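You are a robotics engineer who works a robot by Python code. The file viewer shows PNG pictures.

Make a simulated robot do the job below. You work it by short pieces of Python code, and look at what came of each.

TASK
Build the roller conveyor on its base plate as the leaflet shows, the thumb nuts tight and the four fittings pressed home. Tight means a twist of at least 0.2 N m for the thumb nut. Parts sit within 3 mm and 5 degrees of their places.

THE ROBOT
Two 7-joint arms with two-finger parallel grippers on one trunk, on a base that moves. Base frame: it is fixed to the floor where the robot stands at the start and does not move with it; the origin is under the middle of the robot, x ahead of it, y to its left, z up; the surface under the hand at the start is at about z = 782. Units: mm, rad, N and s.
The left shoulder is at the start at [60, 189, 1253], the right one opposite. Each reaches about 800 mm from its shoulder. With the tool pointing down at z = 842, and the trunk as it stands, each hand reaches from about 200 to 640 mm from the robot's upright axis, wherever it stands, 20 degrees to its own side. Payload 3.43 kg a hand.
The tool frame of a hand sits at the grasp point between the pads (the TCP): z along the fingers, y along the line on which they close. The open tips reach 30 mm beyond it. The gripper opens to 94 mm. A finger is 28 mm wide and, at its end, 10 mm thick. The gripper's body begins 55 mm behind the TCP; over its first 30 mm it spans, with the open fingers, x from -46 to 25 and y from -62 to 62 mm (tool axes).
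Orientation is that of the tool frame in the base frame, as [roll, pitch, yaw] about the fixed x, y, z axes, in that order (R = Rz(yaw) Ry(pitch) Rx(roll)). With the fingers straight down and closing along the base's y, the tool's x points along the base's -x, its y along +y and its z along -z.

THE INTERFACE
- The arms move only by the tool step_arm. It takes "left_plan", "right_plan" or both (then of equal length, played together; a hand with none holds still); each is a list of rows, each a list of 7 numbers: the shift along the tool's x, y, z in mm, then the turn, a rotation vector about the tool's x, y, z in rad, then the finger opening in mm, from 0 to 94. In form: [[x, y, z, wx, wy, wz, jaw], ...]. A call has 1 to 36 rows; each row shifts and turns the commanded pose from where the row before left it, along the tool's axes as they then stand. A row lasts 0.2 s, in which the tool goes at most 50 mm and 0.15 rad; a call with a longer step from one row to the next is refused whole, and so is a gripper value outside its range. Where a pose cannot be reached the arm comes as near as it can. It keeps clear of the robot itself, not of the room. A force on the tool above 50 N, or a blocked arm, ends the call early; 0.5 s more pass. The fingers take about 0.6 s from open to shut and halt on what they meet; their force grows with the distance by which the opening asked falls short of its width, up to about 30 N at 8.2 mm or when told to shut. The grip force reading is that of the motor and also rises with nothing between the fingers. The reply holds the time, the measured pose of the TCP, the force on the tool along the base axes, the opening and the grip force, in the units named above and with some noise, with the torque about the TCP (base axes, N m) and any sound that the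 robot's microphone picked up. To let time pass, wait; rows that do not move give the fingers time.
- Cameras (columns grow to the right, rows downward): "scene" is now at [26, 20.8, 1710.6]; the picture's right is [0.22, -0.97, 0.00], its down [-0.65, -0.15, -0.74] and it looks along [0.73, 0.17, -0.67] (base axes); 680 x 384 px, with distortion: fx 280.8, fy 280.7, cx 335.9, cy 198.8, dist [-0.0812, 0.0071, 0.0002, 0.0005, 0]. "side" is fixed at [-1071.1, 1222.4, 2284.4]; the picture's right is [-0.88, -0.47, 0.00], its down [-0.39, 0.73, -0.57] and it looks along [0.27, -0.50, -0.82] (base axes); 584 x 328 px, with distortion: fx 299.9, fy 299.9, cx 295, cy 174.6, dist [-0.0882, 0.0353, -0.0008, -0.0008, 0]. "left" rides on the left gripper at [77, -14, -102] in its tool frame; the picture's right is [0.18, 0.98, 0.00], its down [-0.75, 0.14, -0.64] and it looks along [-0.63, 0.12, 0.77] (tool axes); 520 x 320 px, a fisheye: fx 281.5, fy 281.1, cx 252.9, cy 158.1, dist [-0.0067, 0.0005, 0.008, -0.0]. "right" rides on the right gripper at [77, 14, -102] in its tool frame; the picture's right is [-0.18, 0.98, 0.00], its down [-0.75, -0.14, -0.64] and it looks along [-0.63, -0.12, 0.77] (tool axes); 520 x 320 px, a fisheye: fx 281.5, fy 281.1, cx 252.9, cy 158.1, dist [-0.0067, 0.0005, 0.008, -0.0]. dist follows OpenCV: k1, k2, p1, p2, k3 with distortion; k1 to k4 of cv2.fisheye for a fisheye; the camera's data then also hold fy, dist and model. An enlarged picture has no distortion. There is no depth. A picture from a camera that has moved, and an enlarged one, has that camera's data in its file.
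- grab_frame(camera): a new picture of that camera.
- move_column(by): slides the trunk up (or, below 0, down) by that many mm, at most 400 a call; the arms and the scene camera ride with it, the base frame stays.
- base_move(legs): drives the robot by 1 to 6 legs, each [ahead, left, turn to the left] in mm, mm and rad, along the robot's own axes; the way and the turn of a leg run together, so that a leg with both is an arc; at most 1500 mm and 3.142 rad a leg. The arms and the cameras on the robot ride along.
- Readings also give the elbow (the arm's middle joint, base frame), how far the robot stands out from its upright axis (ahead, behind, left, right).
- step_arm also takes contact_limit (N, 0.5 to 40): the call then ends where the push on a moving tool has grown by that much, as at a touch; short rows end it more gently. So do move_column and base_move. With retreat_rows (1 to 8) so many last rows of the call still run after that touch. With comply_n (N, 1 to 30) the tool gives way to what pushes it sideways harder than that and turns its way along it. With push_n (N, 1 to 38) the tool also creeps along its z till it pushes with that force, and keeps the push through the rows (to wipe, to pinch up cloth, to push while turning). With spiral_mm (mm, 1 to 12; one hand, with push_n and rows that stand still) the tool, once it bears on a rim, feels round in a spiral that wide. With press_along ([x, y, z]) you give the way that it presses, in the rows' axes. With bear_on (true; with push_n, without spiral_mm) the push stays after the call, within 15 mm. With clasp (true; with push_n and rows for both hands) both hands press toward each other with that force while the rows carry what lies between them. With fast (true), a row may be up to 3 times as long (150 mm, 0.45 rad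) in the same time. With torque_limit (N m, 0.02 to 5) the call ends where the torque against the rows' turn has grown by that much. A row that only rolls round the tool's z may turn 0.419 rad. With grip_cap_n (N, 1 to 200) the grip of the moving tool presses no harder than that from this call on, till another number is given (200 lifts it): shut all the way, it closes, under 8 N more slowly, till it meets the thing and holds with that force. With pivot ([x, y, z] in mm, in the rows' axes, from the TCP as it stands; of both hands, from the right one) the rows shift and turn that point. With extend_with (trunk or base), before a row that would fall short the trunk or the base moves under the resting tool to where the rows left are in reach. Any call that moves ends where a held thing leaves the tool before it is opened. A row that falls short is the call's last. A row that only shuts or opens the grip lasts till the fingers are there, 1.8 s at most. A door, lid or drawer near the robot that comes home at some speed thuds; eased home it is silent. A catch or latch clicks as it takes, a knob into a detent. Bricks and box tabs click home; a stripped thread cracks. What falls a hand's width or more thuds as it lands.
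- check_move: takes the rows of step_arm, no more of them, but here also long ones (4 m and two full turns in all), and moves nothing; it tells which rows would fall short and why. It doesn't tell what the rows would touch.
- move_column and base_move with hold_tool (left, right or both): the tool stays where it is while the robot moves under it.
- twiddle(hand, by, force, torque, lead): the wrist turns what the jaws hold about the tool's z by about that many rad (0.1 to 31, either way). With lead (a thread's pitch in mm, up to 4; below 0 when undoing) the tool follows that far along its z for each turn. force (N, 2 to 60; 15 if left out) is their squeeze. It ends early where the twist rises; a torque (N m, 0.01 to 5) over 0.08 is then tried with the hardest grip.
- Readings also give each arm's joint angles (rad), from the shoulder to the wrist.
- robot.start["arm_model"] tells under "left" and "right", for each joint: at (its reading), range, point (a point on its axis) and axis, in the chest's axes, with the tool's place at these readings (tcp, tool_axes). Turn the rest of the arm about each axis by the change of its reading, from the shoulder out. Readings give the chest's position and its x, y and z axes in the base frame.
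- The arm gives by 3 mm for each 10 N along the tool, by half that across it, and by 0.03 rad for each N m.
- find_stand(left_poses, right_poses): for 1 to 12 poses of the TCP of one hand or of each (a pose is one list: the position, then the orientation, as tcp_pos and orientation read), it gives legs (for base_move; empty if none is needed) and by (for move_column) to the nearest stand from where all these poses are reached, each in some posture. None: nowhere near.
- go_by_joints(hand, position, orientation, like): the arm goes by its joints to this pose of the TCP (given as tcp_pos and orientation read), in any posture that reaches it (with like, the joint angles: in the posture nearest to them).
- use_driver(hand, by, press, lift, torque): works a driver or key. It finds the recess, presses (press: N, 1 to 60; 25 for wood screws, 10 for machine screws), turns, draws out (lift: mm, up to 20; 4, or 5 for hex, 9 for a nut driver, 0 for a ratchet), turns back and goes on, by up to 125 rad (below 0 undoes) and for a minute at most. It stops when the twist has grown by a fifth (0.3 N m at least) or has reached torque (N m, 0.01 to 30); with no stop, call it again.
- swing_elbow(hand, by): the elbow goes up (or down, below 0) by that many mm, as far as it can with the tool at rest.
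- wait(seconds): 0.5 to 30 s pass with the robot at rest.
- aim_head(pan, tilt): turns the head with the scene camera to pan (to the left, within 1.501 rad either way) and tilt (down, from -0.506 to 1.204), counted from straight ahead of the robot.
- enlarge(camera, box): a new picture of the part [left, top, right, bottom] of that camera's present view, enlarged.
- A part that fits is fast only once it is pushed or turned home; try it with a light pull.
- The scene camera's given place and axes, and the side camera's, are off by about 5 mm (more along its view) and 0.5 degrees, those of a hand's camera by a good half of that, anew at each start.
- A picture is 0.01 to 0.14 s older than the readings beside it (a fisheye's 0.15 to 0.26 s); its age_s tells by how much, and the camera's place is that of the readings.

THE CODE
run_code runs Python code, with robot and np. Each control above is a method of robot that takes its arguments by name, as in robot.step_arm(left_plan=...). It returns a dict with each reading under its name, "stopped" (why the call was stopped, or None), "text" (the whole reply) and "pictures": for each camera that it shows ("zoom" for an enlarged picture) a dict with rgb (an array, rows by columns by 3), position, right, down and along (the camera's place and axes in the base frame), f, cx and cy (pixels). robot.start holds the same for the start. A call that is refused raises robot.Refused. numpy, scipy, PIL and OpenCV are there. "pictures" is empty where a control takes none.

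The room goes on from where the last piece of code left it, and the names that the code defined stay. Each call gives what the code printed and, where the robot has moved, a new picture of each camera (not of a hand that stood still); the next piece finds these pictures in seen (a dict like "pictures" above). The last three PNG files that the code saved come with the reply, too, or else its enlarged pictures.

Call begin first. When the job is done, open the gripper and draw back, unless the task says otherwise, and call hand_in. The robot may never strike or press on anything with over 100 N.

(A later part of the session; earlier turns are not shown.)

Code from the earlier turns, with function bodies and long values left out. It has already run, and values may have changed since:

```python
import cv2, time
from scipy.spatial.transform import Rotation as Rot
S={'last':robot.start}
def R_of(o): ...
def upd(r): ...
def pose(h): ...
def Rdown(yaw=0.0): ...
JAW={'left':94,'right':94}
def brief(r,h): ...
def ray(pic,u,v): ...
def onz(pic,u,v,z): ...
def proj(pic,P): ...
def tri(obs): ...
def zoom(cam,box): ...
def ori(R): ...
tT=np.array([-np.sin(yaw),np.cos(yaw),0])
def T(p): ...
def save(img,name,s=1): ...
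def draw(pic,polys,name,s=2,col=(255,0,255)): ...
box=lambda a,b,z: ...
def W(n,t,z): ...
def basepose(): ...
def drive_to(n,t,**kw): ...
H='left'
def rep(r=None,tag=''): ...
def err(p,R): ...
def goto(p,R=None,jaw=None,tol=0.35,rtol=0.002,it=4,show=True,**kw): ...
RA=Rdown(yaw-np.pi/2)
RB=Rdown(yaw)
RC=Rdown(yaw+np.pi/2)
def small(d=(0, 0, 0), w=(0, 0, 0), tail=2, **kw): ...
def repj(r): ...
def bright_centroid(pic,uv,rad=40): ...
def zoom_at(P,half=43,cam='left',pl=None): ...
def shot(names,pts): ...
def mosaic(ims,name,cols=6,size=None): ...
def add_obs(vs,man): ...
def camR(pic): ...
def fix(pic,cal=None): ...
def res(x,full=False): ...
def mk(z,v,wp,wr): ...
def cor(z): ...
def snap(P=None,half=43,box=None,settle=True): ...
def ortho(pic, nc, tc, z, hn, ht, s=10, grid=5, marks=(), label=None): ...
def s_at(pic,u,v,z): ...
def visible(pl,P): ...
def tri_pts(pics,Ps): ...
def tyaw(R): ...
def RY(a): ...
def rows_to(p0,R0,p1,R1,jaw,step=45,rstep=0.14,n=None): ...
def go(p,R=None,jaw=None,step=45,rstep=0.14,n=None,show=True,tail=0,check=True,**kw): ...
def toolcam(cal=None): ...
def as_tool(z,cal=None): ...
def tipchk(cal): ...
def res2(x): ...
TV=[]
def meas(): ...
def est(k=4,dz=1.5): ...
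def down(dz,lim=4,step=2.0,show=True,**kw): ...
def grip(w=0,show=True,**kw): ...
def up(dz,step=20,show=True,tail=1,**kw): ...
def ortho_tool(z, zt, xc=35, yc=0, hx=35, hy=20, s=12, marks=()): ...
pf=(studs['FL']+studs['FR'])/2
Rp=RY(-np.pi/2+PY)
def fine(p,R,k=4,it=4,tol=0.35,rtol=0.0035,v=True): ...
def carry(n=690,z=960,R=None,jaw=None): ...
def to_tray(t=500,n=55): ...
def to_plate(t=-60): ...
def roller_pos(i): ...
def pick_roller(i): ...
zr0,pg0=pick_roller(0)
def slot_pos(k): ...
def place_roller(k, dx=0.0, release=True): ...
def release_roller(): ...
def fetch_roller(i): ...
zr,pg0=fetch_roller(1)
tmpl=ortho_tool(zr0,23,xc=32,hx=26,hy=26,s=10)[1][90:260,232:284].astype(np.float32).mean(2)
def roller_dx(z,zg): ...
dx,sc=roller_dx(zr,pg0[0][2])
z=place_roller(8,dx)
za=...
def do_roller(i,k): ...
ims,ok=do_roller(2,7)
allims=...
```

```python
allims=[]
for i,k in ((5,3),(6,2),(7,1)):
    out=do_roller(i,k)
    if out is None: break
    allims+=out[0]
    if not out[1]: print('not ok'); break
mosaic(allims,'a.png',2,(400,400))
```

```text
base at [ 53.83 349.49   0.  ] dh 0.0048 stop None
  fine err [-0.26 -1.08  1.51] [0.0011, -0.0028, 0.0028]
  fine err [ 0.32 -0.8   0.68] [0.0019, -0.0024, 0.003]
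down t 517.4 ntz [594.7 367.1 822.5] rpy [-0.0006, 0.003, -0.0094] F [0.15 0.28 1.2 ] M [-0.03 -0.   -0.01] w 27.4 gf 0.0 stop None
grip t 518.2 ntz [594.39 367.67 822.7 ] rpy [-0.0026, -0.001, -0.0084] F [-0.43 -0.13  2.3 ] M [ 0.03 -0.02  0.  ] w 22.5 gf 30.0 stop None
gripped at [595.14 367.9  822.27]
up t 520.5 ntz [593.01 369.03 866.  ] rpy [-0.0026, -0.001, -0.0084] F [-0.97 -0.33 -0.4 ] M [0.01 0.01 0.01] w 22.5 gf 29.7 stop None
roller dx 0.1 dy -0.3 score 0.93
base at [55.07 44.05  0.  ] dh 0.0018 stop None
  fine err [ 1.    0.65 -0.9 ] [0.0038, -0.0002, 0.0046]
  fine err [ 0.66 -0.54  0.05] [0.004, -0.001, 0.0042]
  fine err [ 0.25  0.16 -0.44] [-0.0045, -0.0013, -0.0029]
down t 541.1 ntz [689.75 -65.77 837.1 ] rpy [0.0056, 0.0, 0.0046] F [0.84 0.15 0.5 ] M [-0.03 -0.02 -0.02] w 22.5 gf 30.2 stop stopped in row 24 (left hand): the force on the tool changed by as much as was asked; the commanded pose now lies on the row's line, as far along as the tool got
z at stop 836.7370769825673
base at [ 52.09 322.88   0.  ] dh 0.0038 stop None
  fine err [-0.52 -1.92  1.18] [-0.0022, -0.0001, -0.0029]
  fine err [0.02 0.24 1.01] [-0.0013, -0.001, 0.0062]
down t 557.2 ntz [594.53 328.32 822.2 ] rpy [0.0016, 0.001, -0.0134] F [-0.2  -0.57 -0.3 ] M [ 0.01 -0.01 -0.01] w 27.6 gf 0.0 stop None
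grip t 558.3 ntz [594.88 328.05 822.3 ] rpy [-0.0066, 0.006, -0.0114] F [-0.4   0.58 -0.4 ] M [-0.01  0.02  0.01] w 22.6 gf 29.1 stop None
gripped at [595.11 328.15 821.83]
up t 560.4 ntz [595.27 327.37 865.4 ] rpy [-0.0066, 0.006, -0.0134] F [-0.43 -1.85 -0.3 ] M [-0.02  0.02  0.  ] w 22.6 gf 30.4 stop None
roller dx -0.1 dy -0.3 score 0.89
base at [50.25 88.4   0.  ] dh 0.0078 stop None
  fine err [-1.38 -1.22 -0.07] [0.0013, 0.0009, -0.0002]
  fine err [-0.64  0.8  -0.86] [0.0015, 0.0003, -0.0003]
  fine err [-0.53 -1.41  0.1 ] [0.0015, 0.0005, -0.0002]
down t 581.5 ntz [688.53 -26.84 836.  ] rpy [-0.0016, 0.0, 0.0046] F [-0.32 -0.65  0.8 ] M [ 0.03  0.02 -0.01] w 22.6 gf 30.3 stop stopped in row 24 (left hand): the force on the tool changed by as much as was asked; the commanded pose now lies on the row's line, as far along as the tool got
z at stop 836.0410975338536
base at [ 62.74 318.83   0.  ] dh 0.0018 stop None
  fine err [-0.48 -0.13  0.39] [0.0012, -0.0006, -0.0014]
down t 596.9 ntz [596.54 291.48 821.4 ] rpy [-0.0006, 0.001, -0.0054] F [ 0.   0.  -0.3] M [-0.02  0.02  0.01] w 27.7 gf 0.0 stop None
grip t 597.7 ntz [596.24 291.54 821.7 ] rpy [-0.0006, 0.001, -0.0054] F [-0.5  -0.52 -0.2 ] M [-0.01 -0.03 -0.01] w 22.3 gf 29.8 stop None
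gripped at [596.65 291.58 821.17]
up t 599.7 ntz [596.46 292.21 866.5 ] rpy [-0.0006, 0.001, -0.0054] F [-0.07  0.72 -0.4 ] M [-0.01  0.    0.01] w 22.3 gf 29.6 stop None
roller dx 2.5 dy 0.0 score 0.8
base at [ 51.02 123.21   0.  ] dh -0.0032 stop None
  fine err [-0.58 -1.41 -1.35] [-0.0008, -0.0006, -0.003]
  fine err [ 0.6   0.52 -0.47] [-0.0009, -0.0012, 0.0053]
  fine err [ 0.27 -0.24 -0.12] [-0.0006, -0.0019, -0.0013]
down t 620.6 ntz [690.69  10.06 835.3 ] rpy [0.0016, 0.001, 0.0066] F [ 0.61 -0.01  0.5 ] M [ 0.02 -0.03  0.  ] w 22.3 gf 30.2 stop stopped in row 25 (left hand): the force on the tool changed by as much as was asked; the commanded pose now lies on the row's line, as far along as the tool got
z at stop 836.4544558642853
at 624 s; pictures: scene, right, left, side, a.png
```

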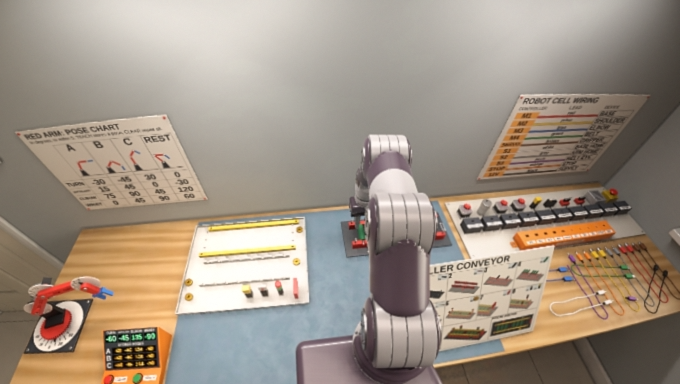

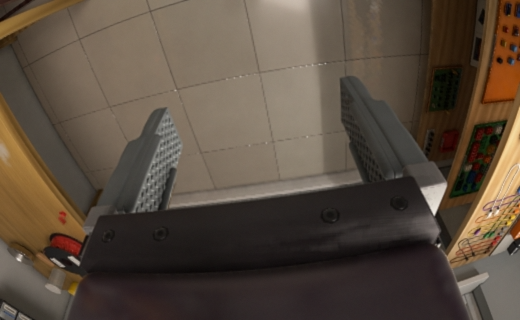

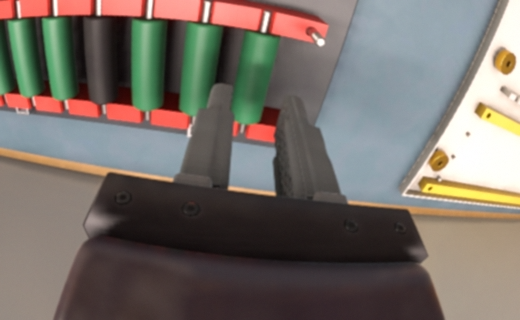

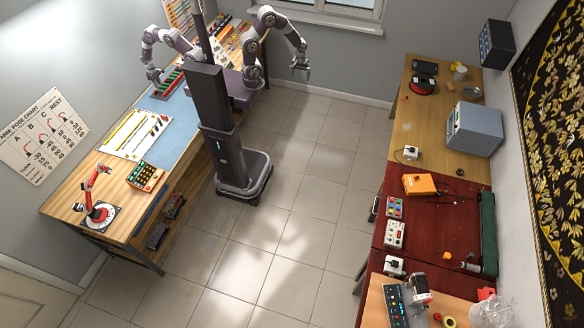

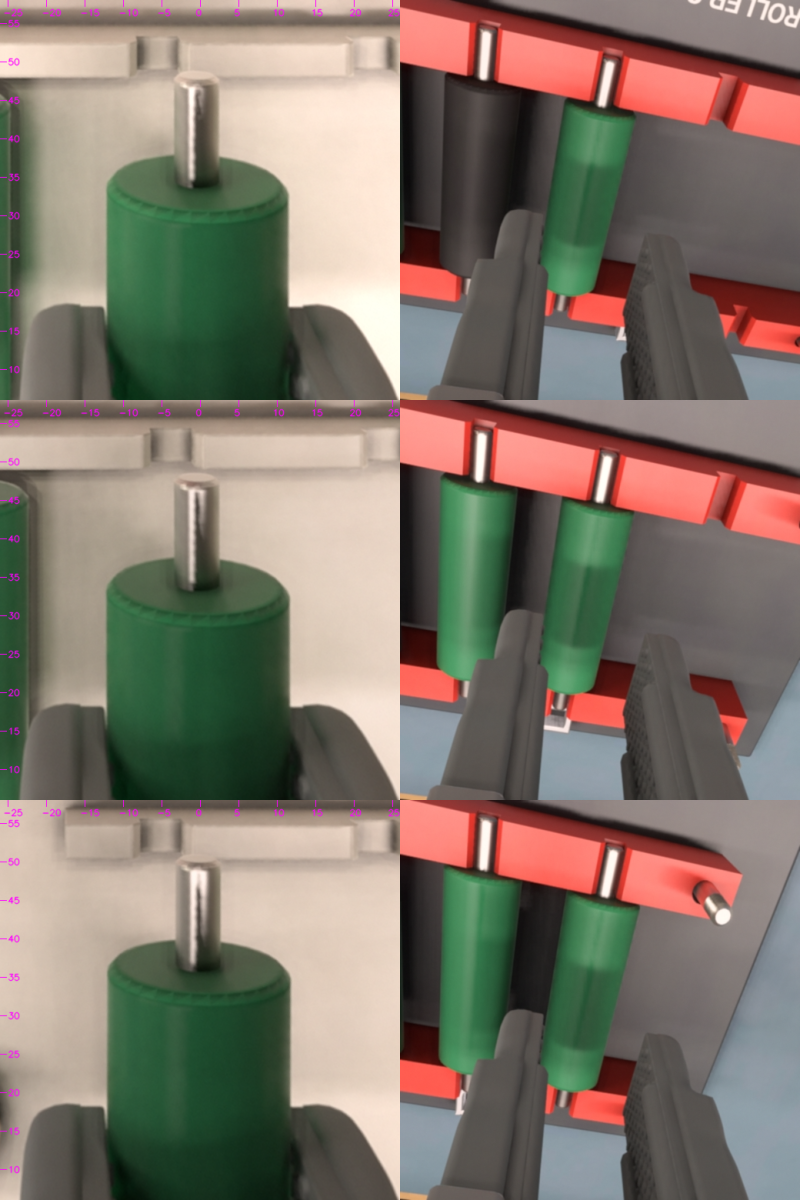

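```python
carry(n=660,z=930,R=RA); to_tray(480,70)
YV=[]
for p,R in (((700,590,900),RA),((700,280,900),RA),((760,280,900),RA),((760,590,900),RA),((745,410,900),RB),((760,550,900),RC),((700,560,900),RC),((700,250,900),RC),((760,230,900),RC)):
    go(W(*p),R,jaw=94,tail=1,show=False,rstep=0.15); YV.append(snap(box=[160,0,350,190]))
go(W(700,400,930),RB,show=False)
mosaic([z['rgb'] for z in YV],'a.png',3)
```

```text
base at [ 53.76 480.68   0.  ] dh -0.0092 stop None
base at [ 70.77 479.24   0.  ] dh -0.0032 stop None
at 656 s; pictures: scene, right, left, side, a.png
```

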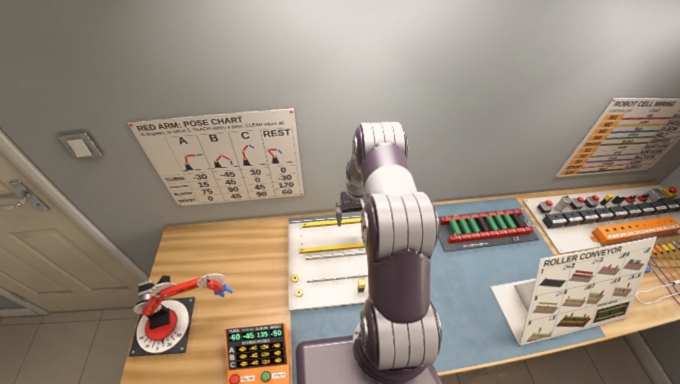

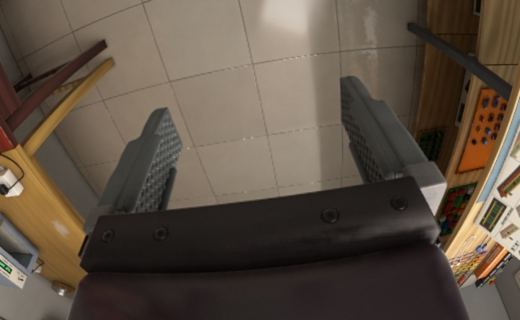

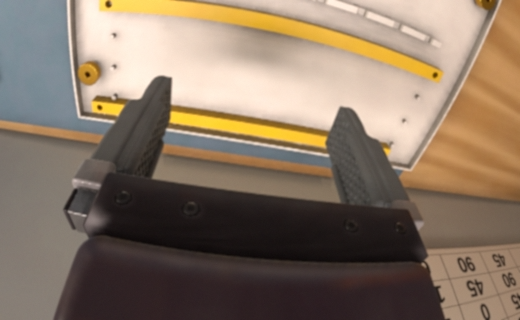

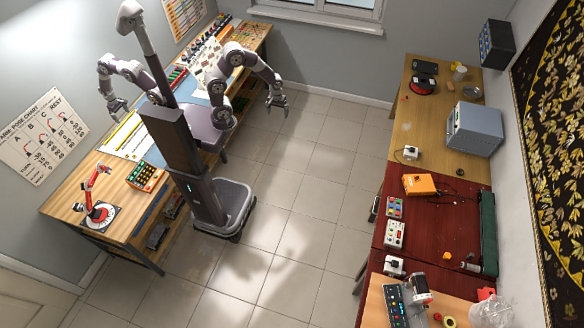

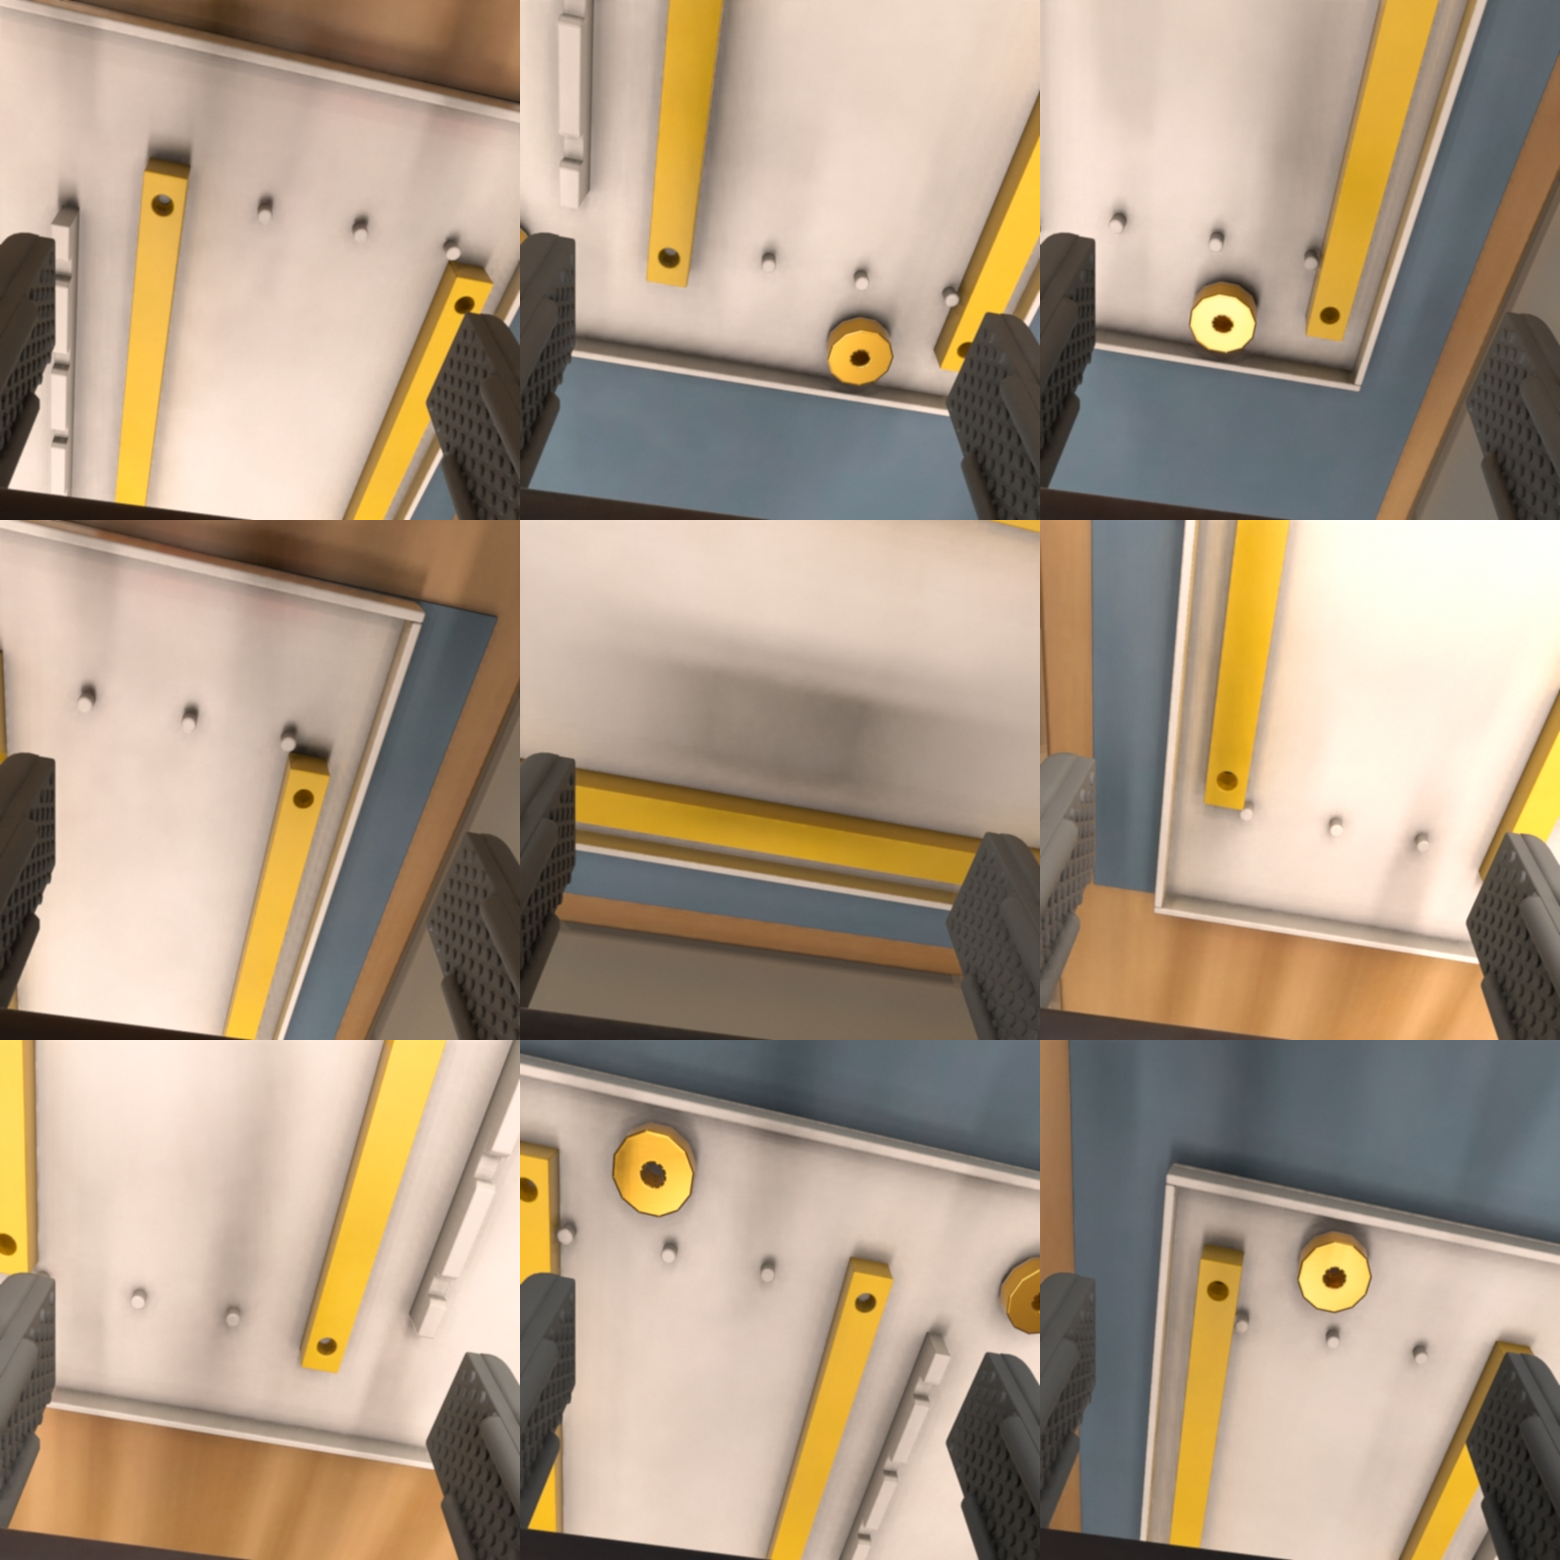

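```python
def tm(V,*pts,size=520,cols=3):
    return [(V[int(v//size)*cols+int(u//size)],u%size,v%size) for u,v in pts]
D={'YnL':tm(YV,(162.5,205.5),(326.5,1346))+[(TV[0],88,251),(TV[5],471,123.5)],
'YnR':tm(YV,(669,258),(865,1302.5))+[(TV[2],75,265),(TV[3],472,116)],
'YfL':tm(YV,(464,305),(303.5,798.5),(1227,780.5))+[(TV[0],372,339),(TV[4],106,424)],
'YfR':tm(YV,(1329.5,315.5),(1218,1291),(528,1190))+[(TV[2],361,353)],
'nut1':tm(YV,(859.5,358),(1222.5,324),(653,1175),(1334.5,1278)),
'pinR':tm(YV,(1310,262),(1242,1325),(566,1236)),'pinL':tm(YV,(288,745),(1246,813),(454,253)),
'rimL':tm(YV,(424,614),(1155,912)),'rimR':tm(YV,(1359,390),(1166,1178))}
PT={}
for k,ob in D.items():
    P,e=tri(ob); PT[k]=T(P); print(k,T(P),e)
for a in ('Yn','Yf'):
    d=PT[a+'L']-PT[a+'R']; print(a,(PT[a+'L']+PT[a+'R'])/2,np.linalg.norm(d[:2]),np.arctan2(-d[0],d[1]))
mosaic([ortho(YV[2],785,290,795.5,25,30,s=10),ortho(YV[5],785,540,795.5,25,30,s=10)],'a.png',2)
```

```text
YnL [670.82 586.78 796.06] [0.61, 0.45, 0.65, 0.48]
YnR [668.83 262.79 796.92] [0.15, 0.54, 0.31, 0.72]
YfL [781.01 570.15 795.99] [0.24, 0.9, 0.63, 0.82, 0.45]
YfR [779.87 246.6  797.32] [0.37, 0.5, 0.08, 0.92]
nut1 [742.36 235.34 796.38] [0.26, 0.32, 0.77, 0.46]
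pinR [769.81 261.55 789.5 ] [0.44, 0.35, 0.69]
pinL [772.51 585.02 789.22] [0.79, 0.37, 0.85]
rimL [802.06 631.91 794.47] [0.46, 0.46]
rimR [799.1  214.51 794.97] [0.05, 0.05]
Yn [669.83 424.78 796.49] 323.99425550691967 -0.006128559808918638
Yf [780.44 408.37 796.66] 323.55856050276975 -0.0035328198469912926
at 656 s; pictures: a.png
```

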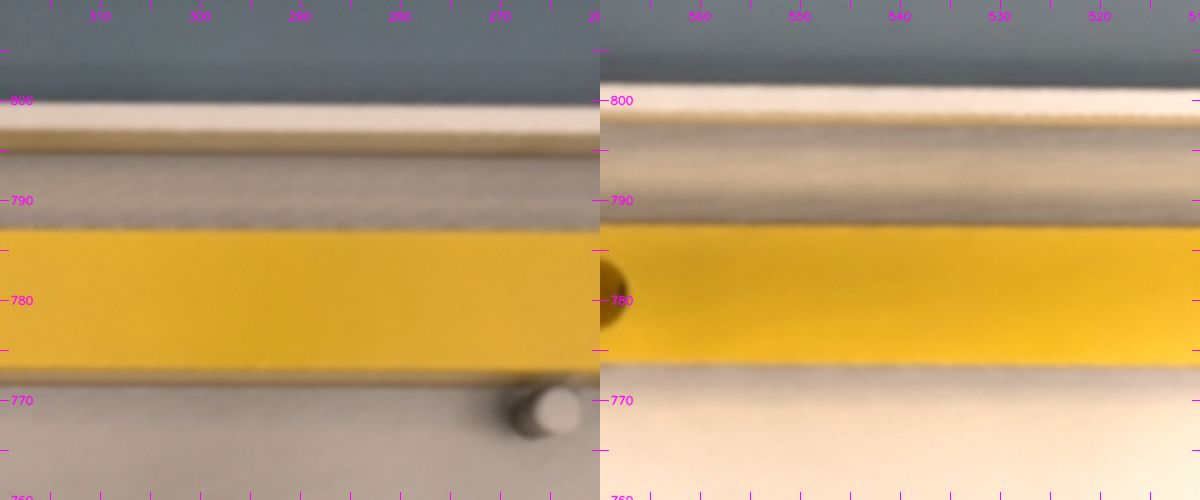

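```python
def pick_strip(c,a,ztop=796.5,jaw=23,depth=7):
    Rg=RY(-np.pi/2+a); pg=W(c[0],c[1],ztop+30+6)
    go(pg+[0,0,50],Rg,jaw=jaw,show=False,rstep=0.15); go(pg,Rg,tail=2,show=False)
    fine(pg,Rg,k=4,it=3,tol=0.4,rtol=0.004)
    r=down(6+depth,lim=3,step=1.0)
    if r['stopped']: return None
    e1=meas()
    pe,Re,sd=est(5,dz=1.2); print('at',T(pe),round(tyaw(Re)+np.pi/2,4),sd)
    grip(0); e2=meas(); print('gripped',T(e2[0]))
    z0=snap(box=[200,0,330,130])
    up(12,step=3,show=False); up(24,step=12)
    z1=snap(box=[200,0,330,130])
    return pe,z0,z1
pe,z0,z1=pick_strip((669.83,424.78),-0.0061)
mosaic([ortho_tool(z0,23)[0],ortho_tool(z1,23)[0]],'a.png',2)
```

```text
fine err [ 0.58 -1.07 -0.44] [-0.0024, -0.0031, -0.003]
  fine err [ 0.1   0.64 -0.1 ] [-0.0027, -0.0026, -0.003]
  fine err [ 0.84  0.12 -0.69] [-0.0005, 0.0046, 0.0056]
down t 671.7 ntz [670.65 425.58 819.4 ] rpy [0.0056, 0.0, -1.5736] F [-1.04  1.    0.8 ] M [-0.01  0.02  0.  ] w 23.2 gf 0.1 stop None
at [670.31 424.93 819.81] -0.0029 [0.61 0.54 0.11]
grip t 674.7 ntz [669.88 424.7  819.8 ] rpy [0.0036, 0.001, -1.5756] F [-0.63  1.03  0.  ] M [ 0.09  0.01 -0.03] w 13.1 gf 30.0 stop None
gripped [669.94 424.73 819.79]
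up t 677.3 ntz [670.62 424.26 856.2 ] rpy [0.0006, 0.003, -1.5746] F [ 0.02  0.1  -1.2 ] M [-0.   -0.01 -0.03] w 13.1 gf 30.2 stop None
at 678 s; pictures: scene, left, side, a.png
```

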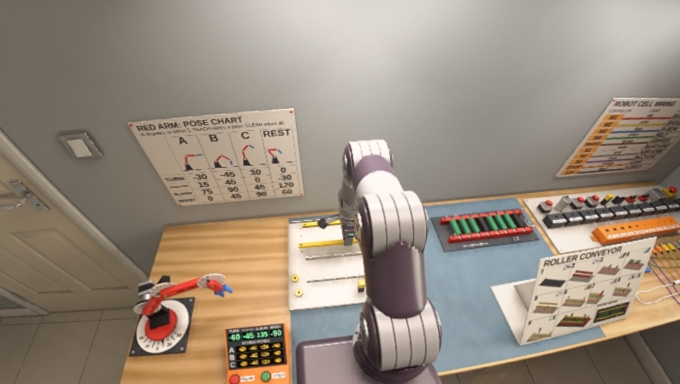

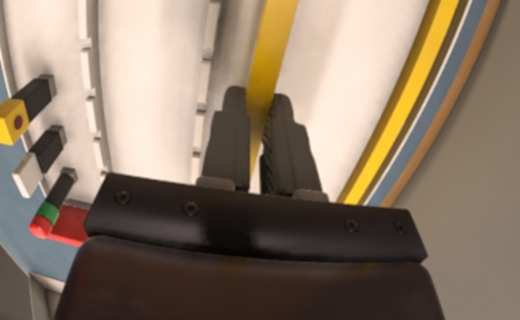

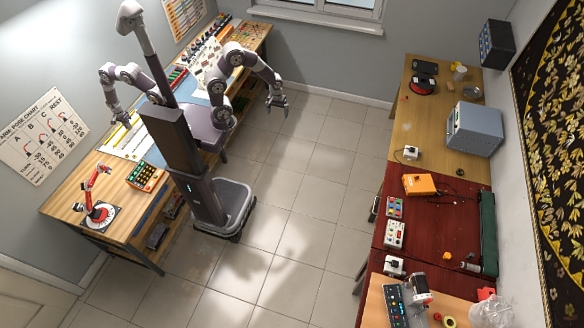

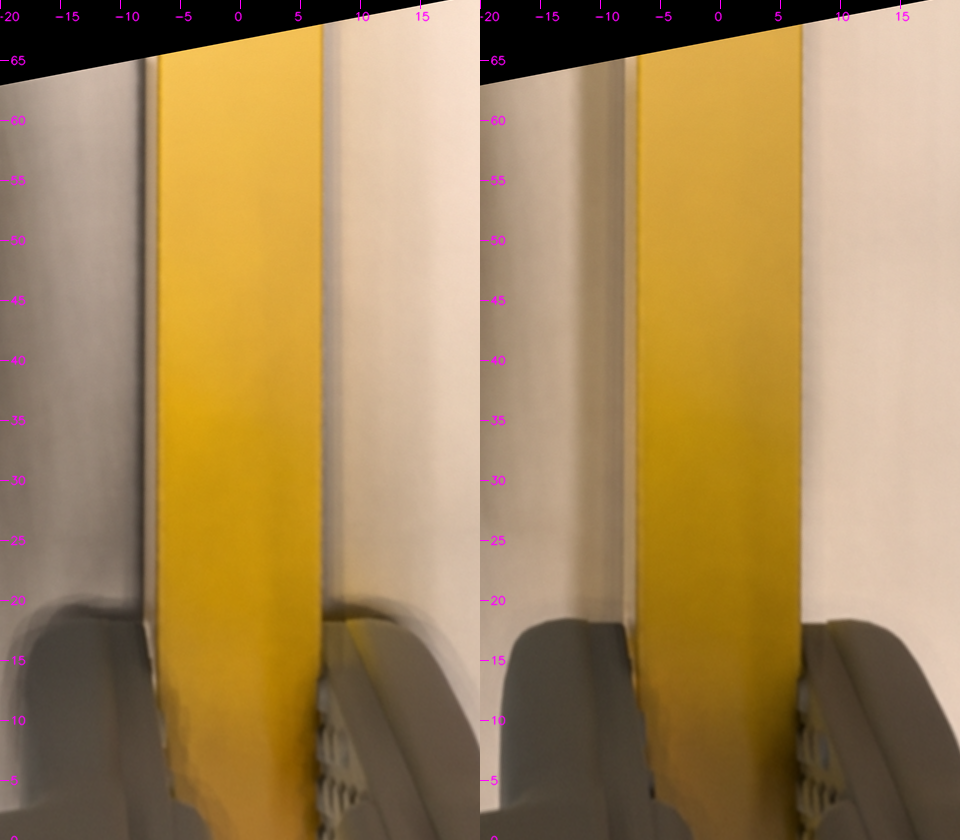

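```python
carry(n=700,z=940,R=RA); to_plate()
pp=np.r_[pf[:2],882]+0.1*tT
go(pp+[0,0,20],Rp,tail=1,show=False); go(pp,Rp,tail=1,show=False)
fine(pp,Rp,k=5)
zs1=zoom('scene',[280,200,380,260])
r=down(13,lim=2.5,step=0.7)
zs2=zoom('scene',[280,200,380,260])
z1=snap(box=[200,0,330,130]); save(ortho_tool(z1,23)[0],'a.png')
save(np.vstack([zs1['rgb'],zs2['rgb']]),'b.png')
```

```text
base at [ 59.38 480.28   0.  ] dh 0.0038 stop None
base at [ 50.04 -53.91   0.  ] dh 0.0058 stop None
  fine err [-1.    0.   -0.61] [-0.0002, 0.0002, -0.001]
  fine err [ 0.72 -0.5   0.27] [-0.0007, -0.0002, -0.0006]
  fine err [ 0.46 -0.07 -0.09] [-0.0009, 0.0, -0.0009]
  fine err [-0.27 -0.61 -0.28] [-0.0007, 0.0005, -0.0011]
down t 701.9 ntz [ 730.62 -120.98  869.  ] rpy [-0.0006, 0.001, -1.5666] F [-0.07  0.72  0.5 ] M [ 0.01 -0.02  0.01] w 13.1 gf 30.4 stop None
at 702 s; pictures: scene, right, left, side, a.png, b.png
```

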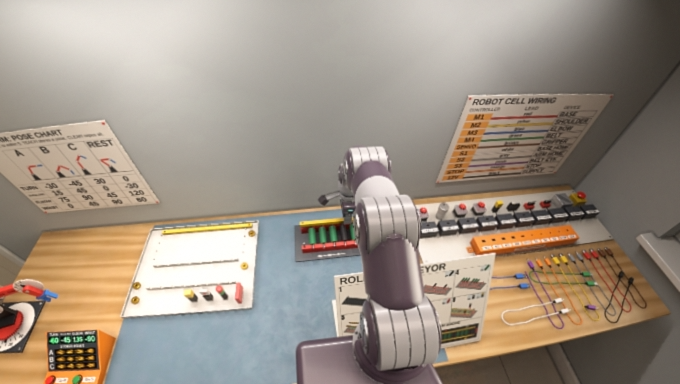

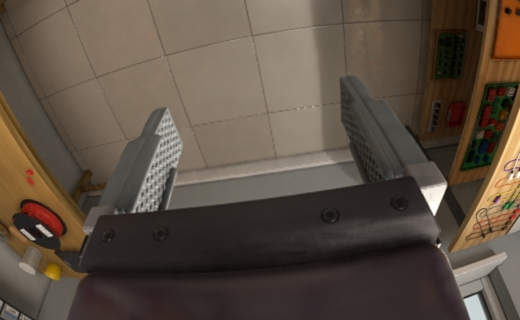

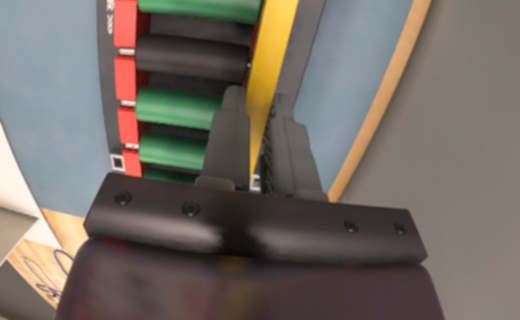

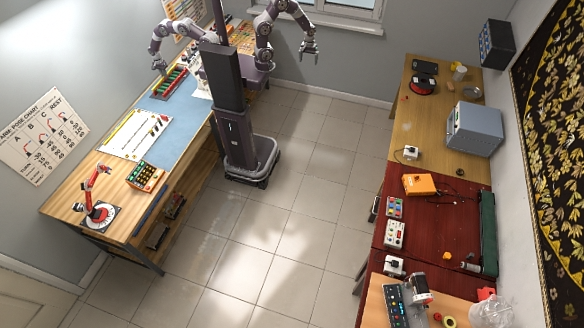

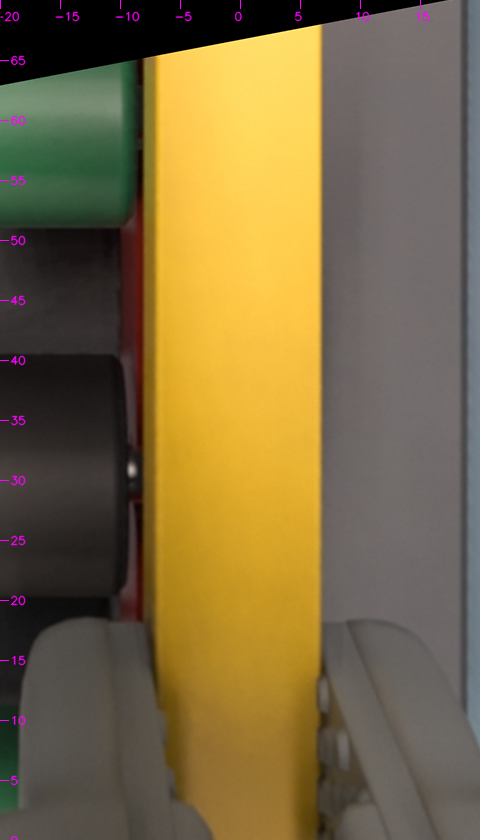

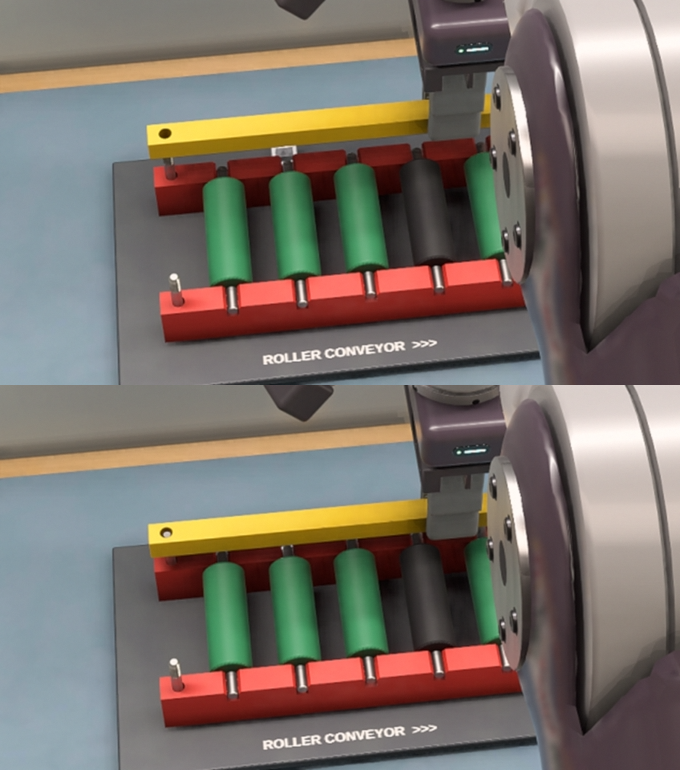

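```python
r=down(15,lim=2.5,step=0.8)
z1=snap(box=[200,0,330,130])
zs1=zoom('scene',[280,200,380,260])
grip(24); up(30,step=10)
zs2=zoom('scene',[280,200,380,260])
EV=[]
for p,R in (((700,-270,915),RA),((700,40,915),RA)):
    go(W(*p),R,jaw=94,tail=1,show=False,rstep=0.15); EV.append(snap(box=[160,0,350,190]))
mosaic([z['rgb'] for z in EV],'a.png',2)
save(np.vstack([zs1['rgb'],zs2['rgb']]),'b.png')
```

```text
down t 706.8 ntz [ 731.24 -121.49  854.8 ] rpy [-0.0006, 0.001, -1.5656] F [-0.77 -0.88  0.4 ] M [-0.03  0.02 -0.01] w 13.1 gf 30.0 stop stopped in row 19 (left hand): the force on the tool changed by as much as was asked; the commanded pose now lies on the row's line, as far along as the tool got
grip t 708.1 ntz [ 730.78 -121.82  855.5 ] rpy [-0.0006, 0.001, -1.5666] F [0.41 0.03 1.1 ] M [ 0.04 -0.02  0.01] w 24.1 gf 0.0 stop None
up t 709.1 ntz [ 731.06 -122.48  885.3 ] rpy [0.0016, 0.001, -1.5666] F [ 0.13  0.18 -0.1 ] M [-0.01  0.05 -0.02] w 24.1 gf 0.1 stop None
at 714 s; pictures: scene, left, side, a.png, b.png
```

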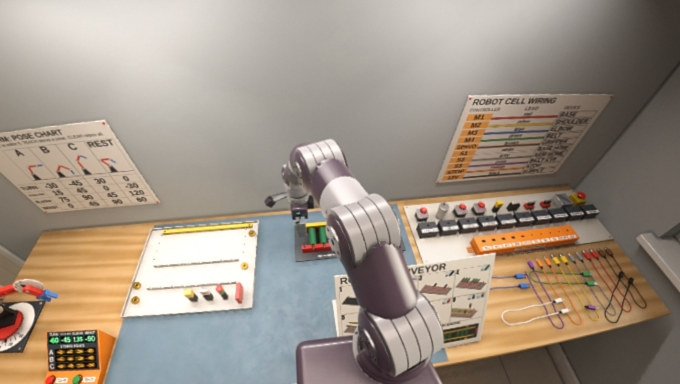

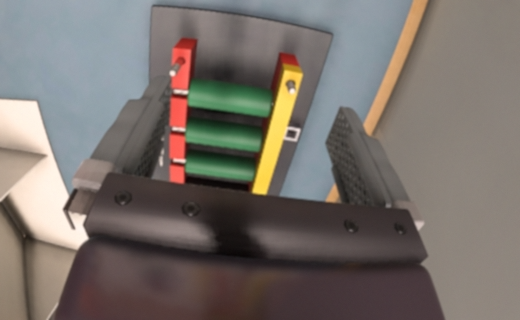

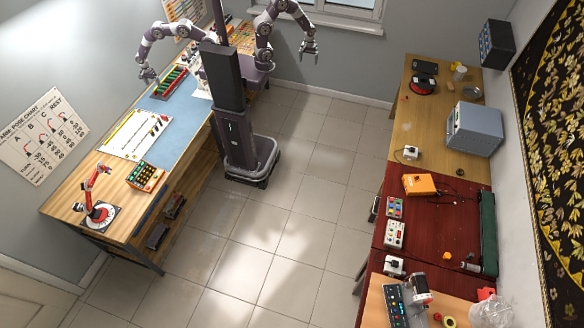

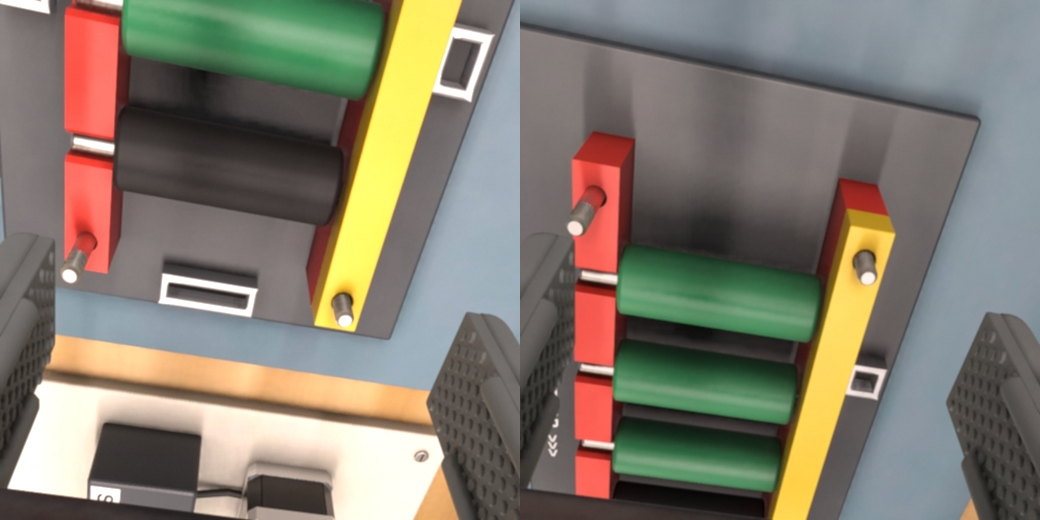

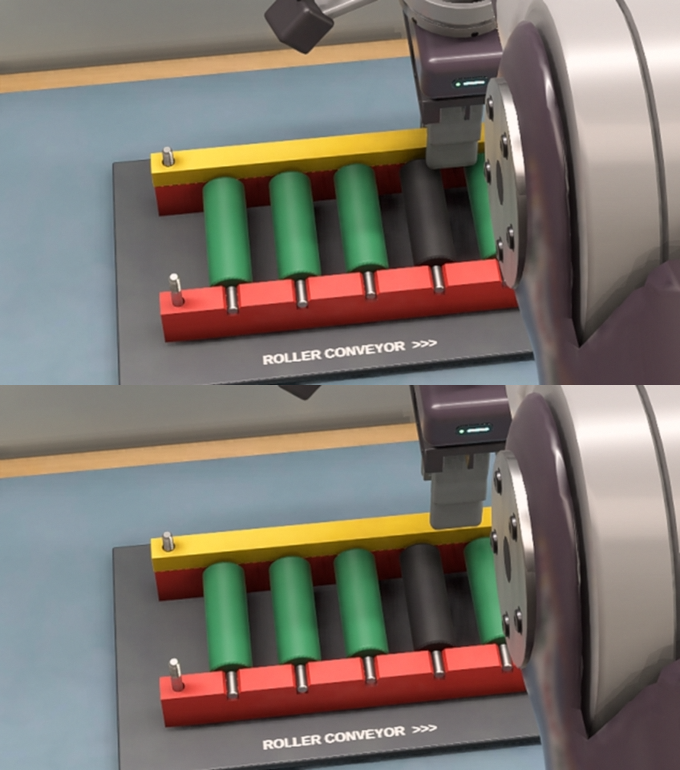

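```python
carry(n=660,z=940,R=RB,jaw=0); to_tray(540,68)
th=np.radians(25)
Rh=Rot.from_rotvec(-th*tT).as_matrix()@RB
print(T(Rh[:,2]),T(Rh[:,0]))
ph=W(791.3,520,836)
go(W(770,520,890),Rh,show=False); go(ph,Rh,tail=1)
fine(ph,Rh,k=4,it=3,tol=0.4,rtol=0.006)
z=snap(box=[190,20,330,160]); save(z['rgb'],'a.png')
```

```text
base at [ 57.87 532.87   0.  ] dh -0.0092 stop None
base at [ 72.74 542.7    0.  ] dh 0.0058 stop None
[ 0.42 -0.   -0.91] [-0.91 -0.   -0.42]
 t 725.1 ntz [791.6  520.67 836.3 ] rpy [0.0036, -0.442, -0.0034] F [ 0.73  0.68 -0.2 ] M [-0.   -0.01  0.02] w 0.0 gf 22.6 stop None
  fine err [-0.69  0.26 -0.16] [-0.0036, 0.006, 0.0009]
  fine err [-1.21 -0.3  -0.8 ] [-0.0036, 0.0061, 0.0007]
  fine err [-0.39  0.33  0.21] [0.0052, -0.0039, 0.001]
at 734 s; pictures: scene, right, left, side, a.png
```

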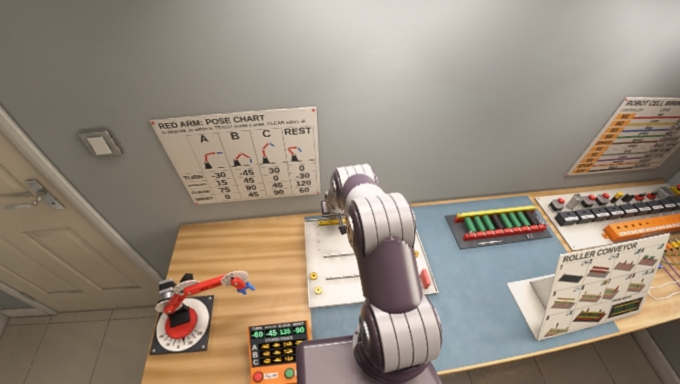

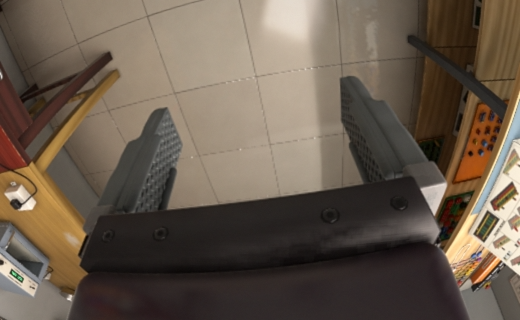

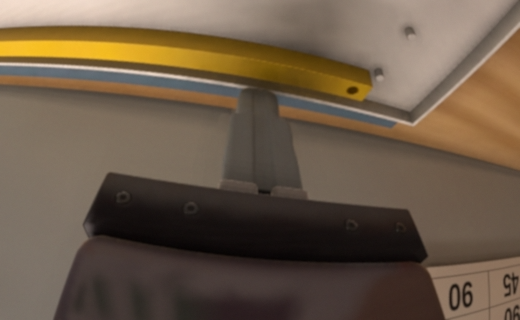

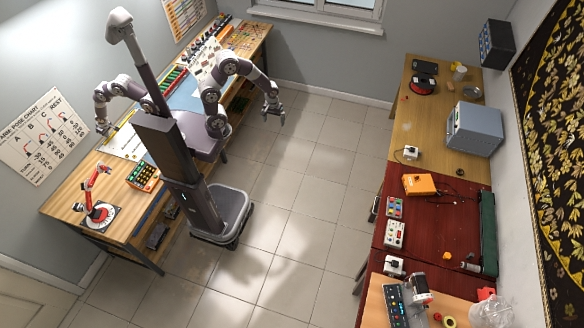

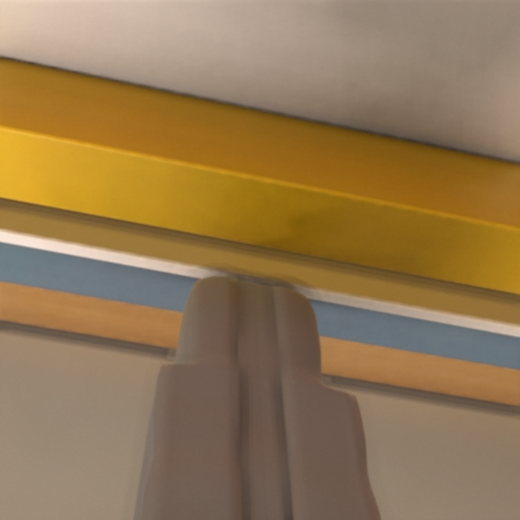

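```python
def slide(d,lim=4,step=1.5,show=True,**kw):
    d=W(*d); n=int(np.ceil(np.linalg.norm(d)/step)); p0,R0=pose(H); dd=R0.T@d/n
    r=upd(robot.step_arm(left_plan=[[*map(float,dd),0,0,0,JAW[H]]]*n,contact_limit=lim,**kw))
    if show: rep(r,'slide')
    return r
r=down(10.2,lim=2.5,step=0.7)
za=snap(box=[190,20,330,160])
if pose(H)[0][2]<828.2:
    r=slide((-28,0,0),lim=4,step=1.2)
    zb=snap(box=[190,20,330,160])
    small((3,0,0)); up(30,step=10)
    mosaic([za['rgb'],zb['rgb']],'a.png',2)
```

```text
down t 737.2 ntz [790.36 521.7  825.8 ] rpy [-0.0046, -0.432, 0.0016] F [-0.34  0.37  0.4 ] M [0.04 0.03 0.02] w 0.0 gf 22.4 stop None
slide t 743.2 ntz [761.43 519.59 824.3 ] rpy [-0.0046, -0.432, 0.0016] F [ 0.7  -0.63  1.1 ] M [ 0.01 -0.    0.01] w 0.0 gf 22.4 stop None
up t 745.5 ntz [764.26 519.49 855.7 ] rpy [-0.0036, -0.432, 0.0026] F [ 0.05 -0.31  0.6 ] M [-0.05  0.01  0.  ] w 0.0 gf 22.1 stop None
at 746 s; pictures: scene, left, side, a.png
```

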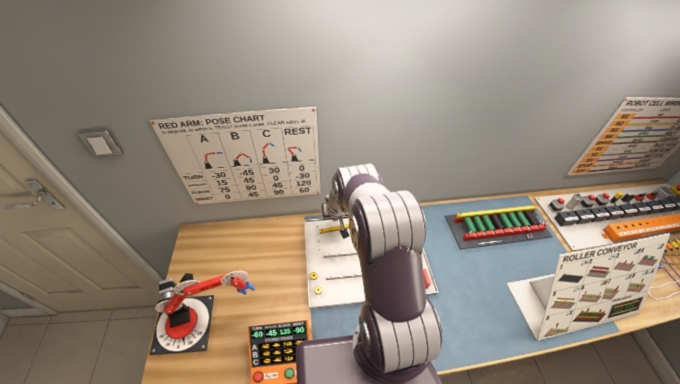

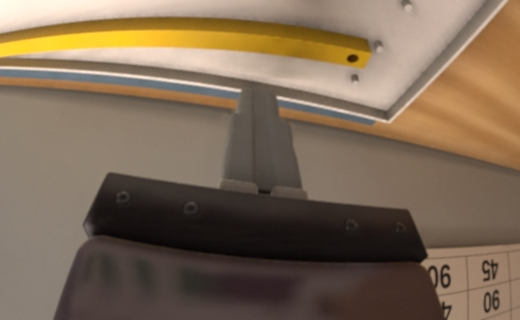

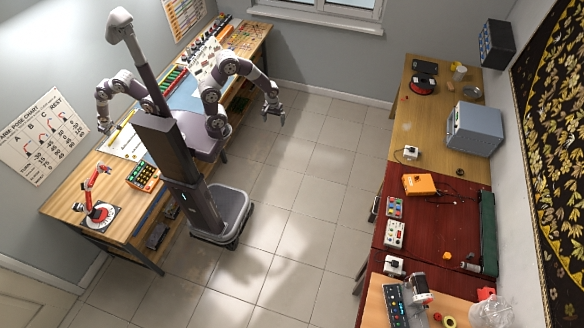

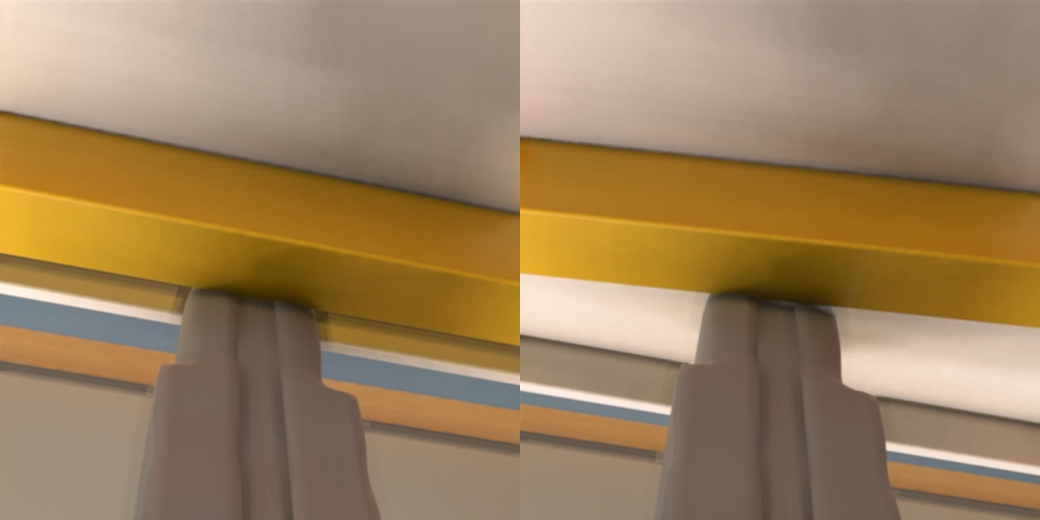

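```python
go(W(720,500,920),RB,jaw=94,show=False)
drive_to(70,470); upd(robot.wait(seconds=1))
YV=[]
for p,R in (((740,590,895),RA),((755,560,895),RA),((755,280,895),RA),((760,250,895),RA),((760,230,895),RC),((755,260,895),RC),((745,540,895),RC),((755,570,895),RC)):
    go(W(*p),R,jaw=94,tail=1,show=False,rstep=0.15); YV.append(snap(box=[170,0,340,170]))
go(W(720,400,930),RB,show=False)
mosaic([z['rgb'] for z in YV],'a.png',3)
```

```text
base at [ 67.58 469.96   0.  ] dh -0.0032 stop None
at 774 s; pictures: scene, right, left, side, a.png
```

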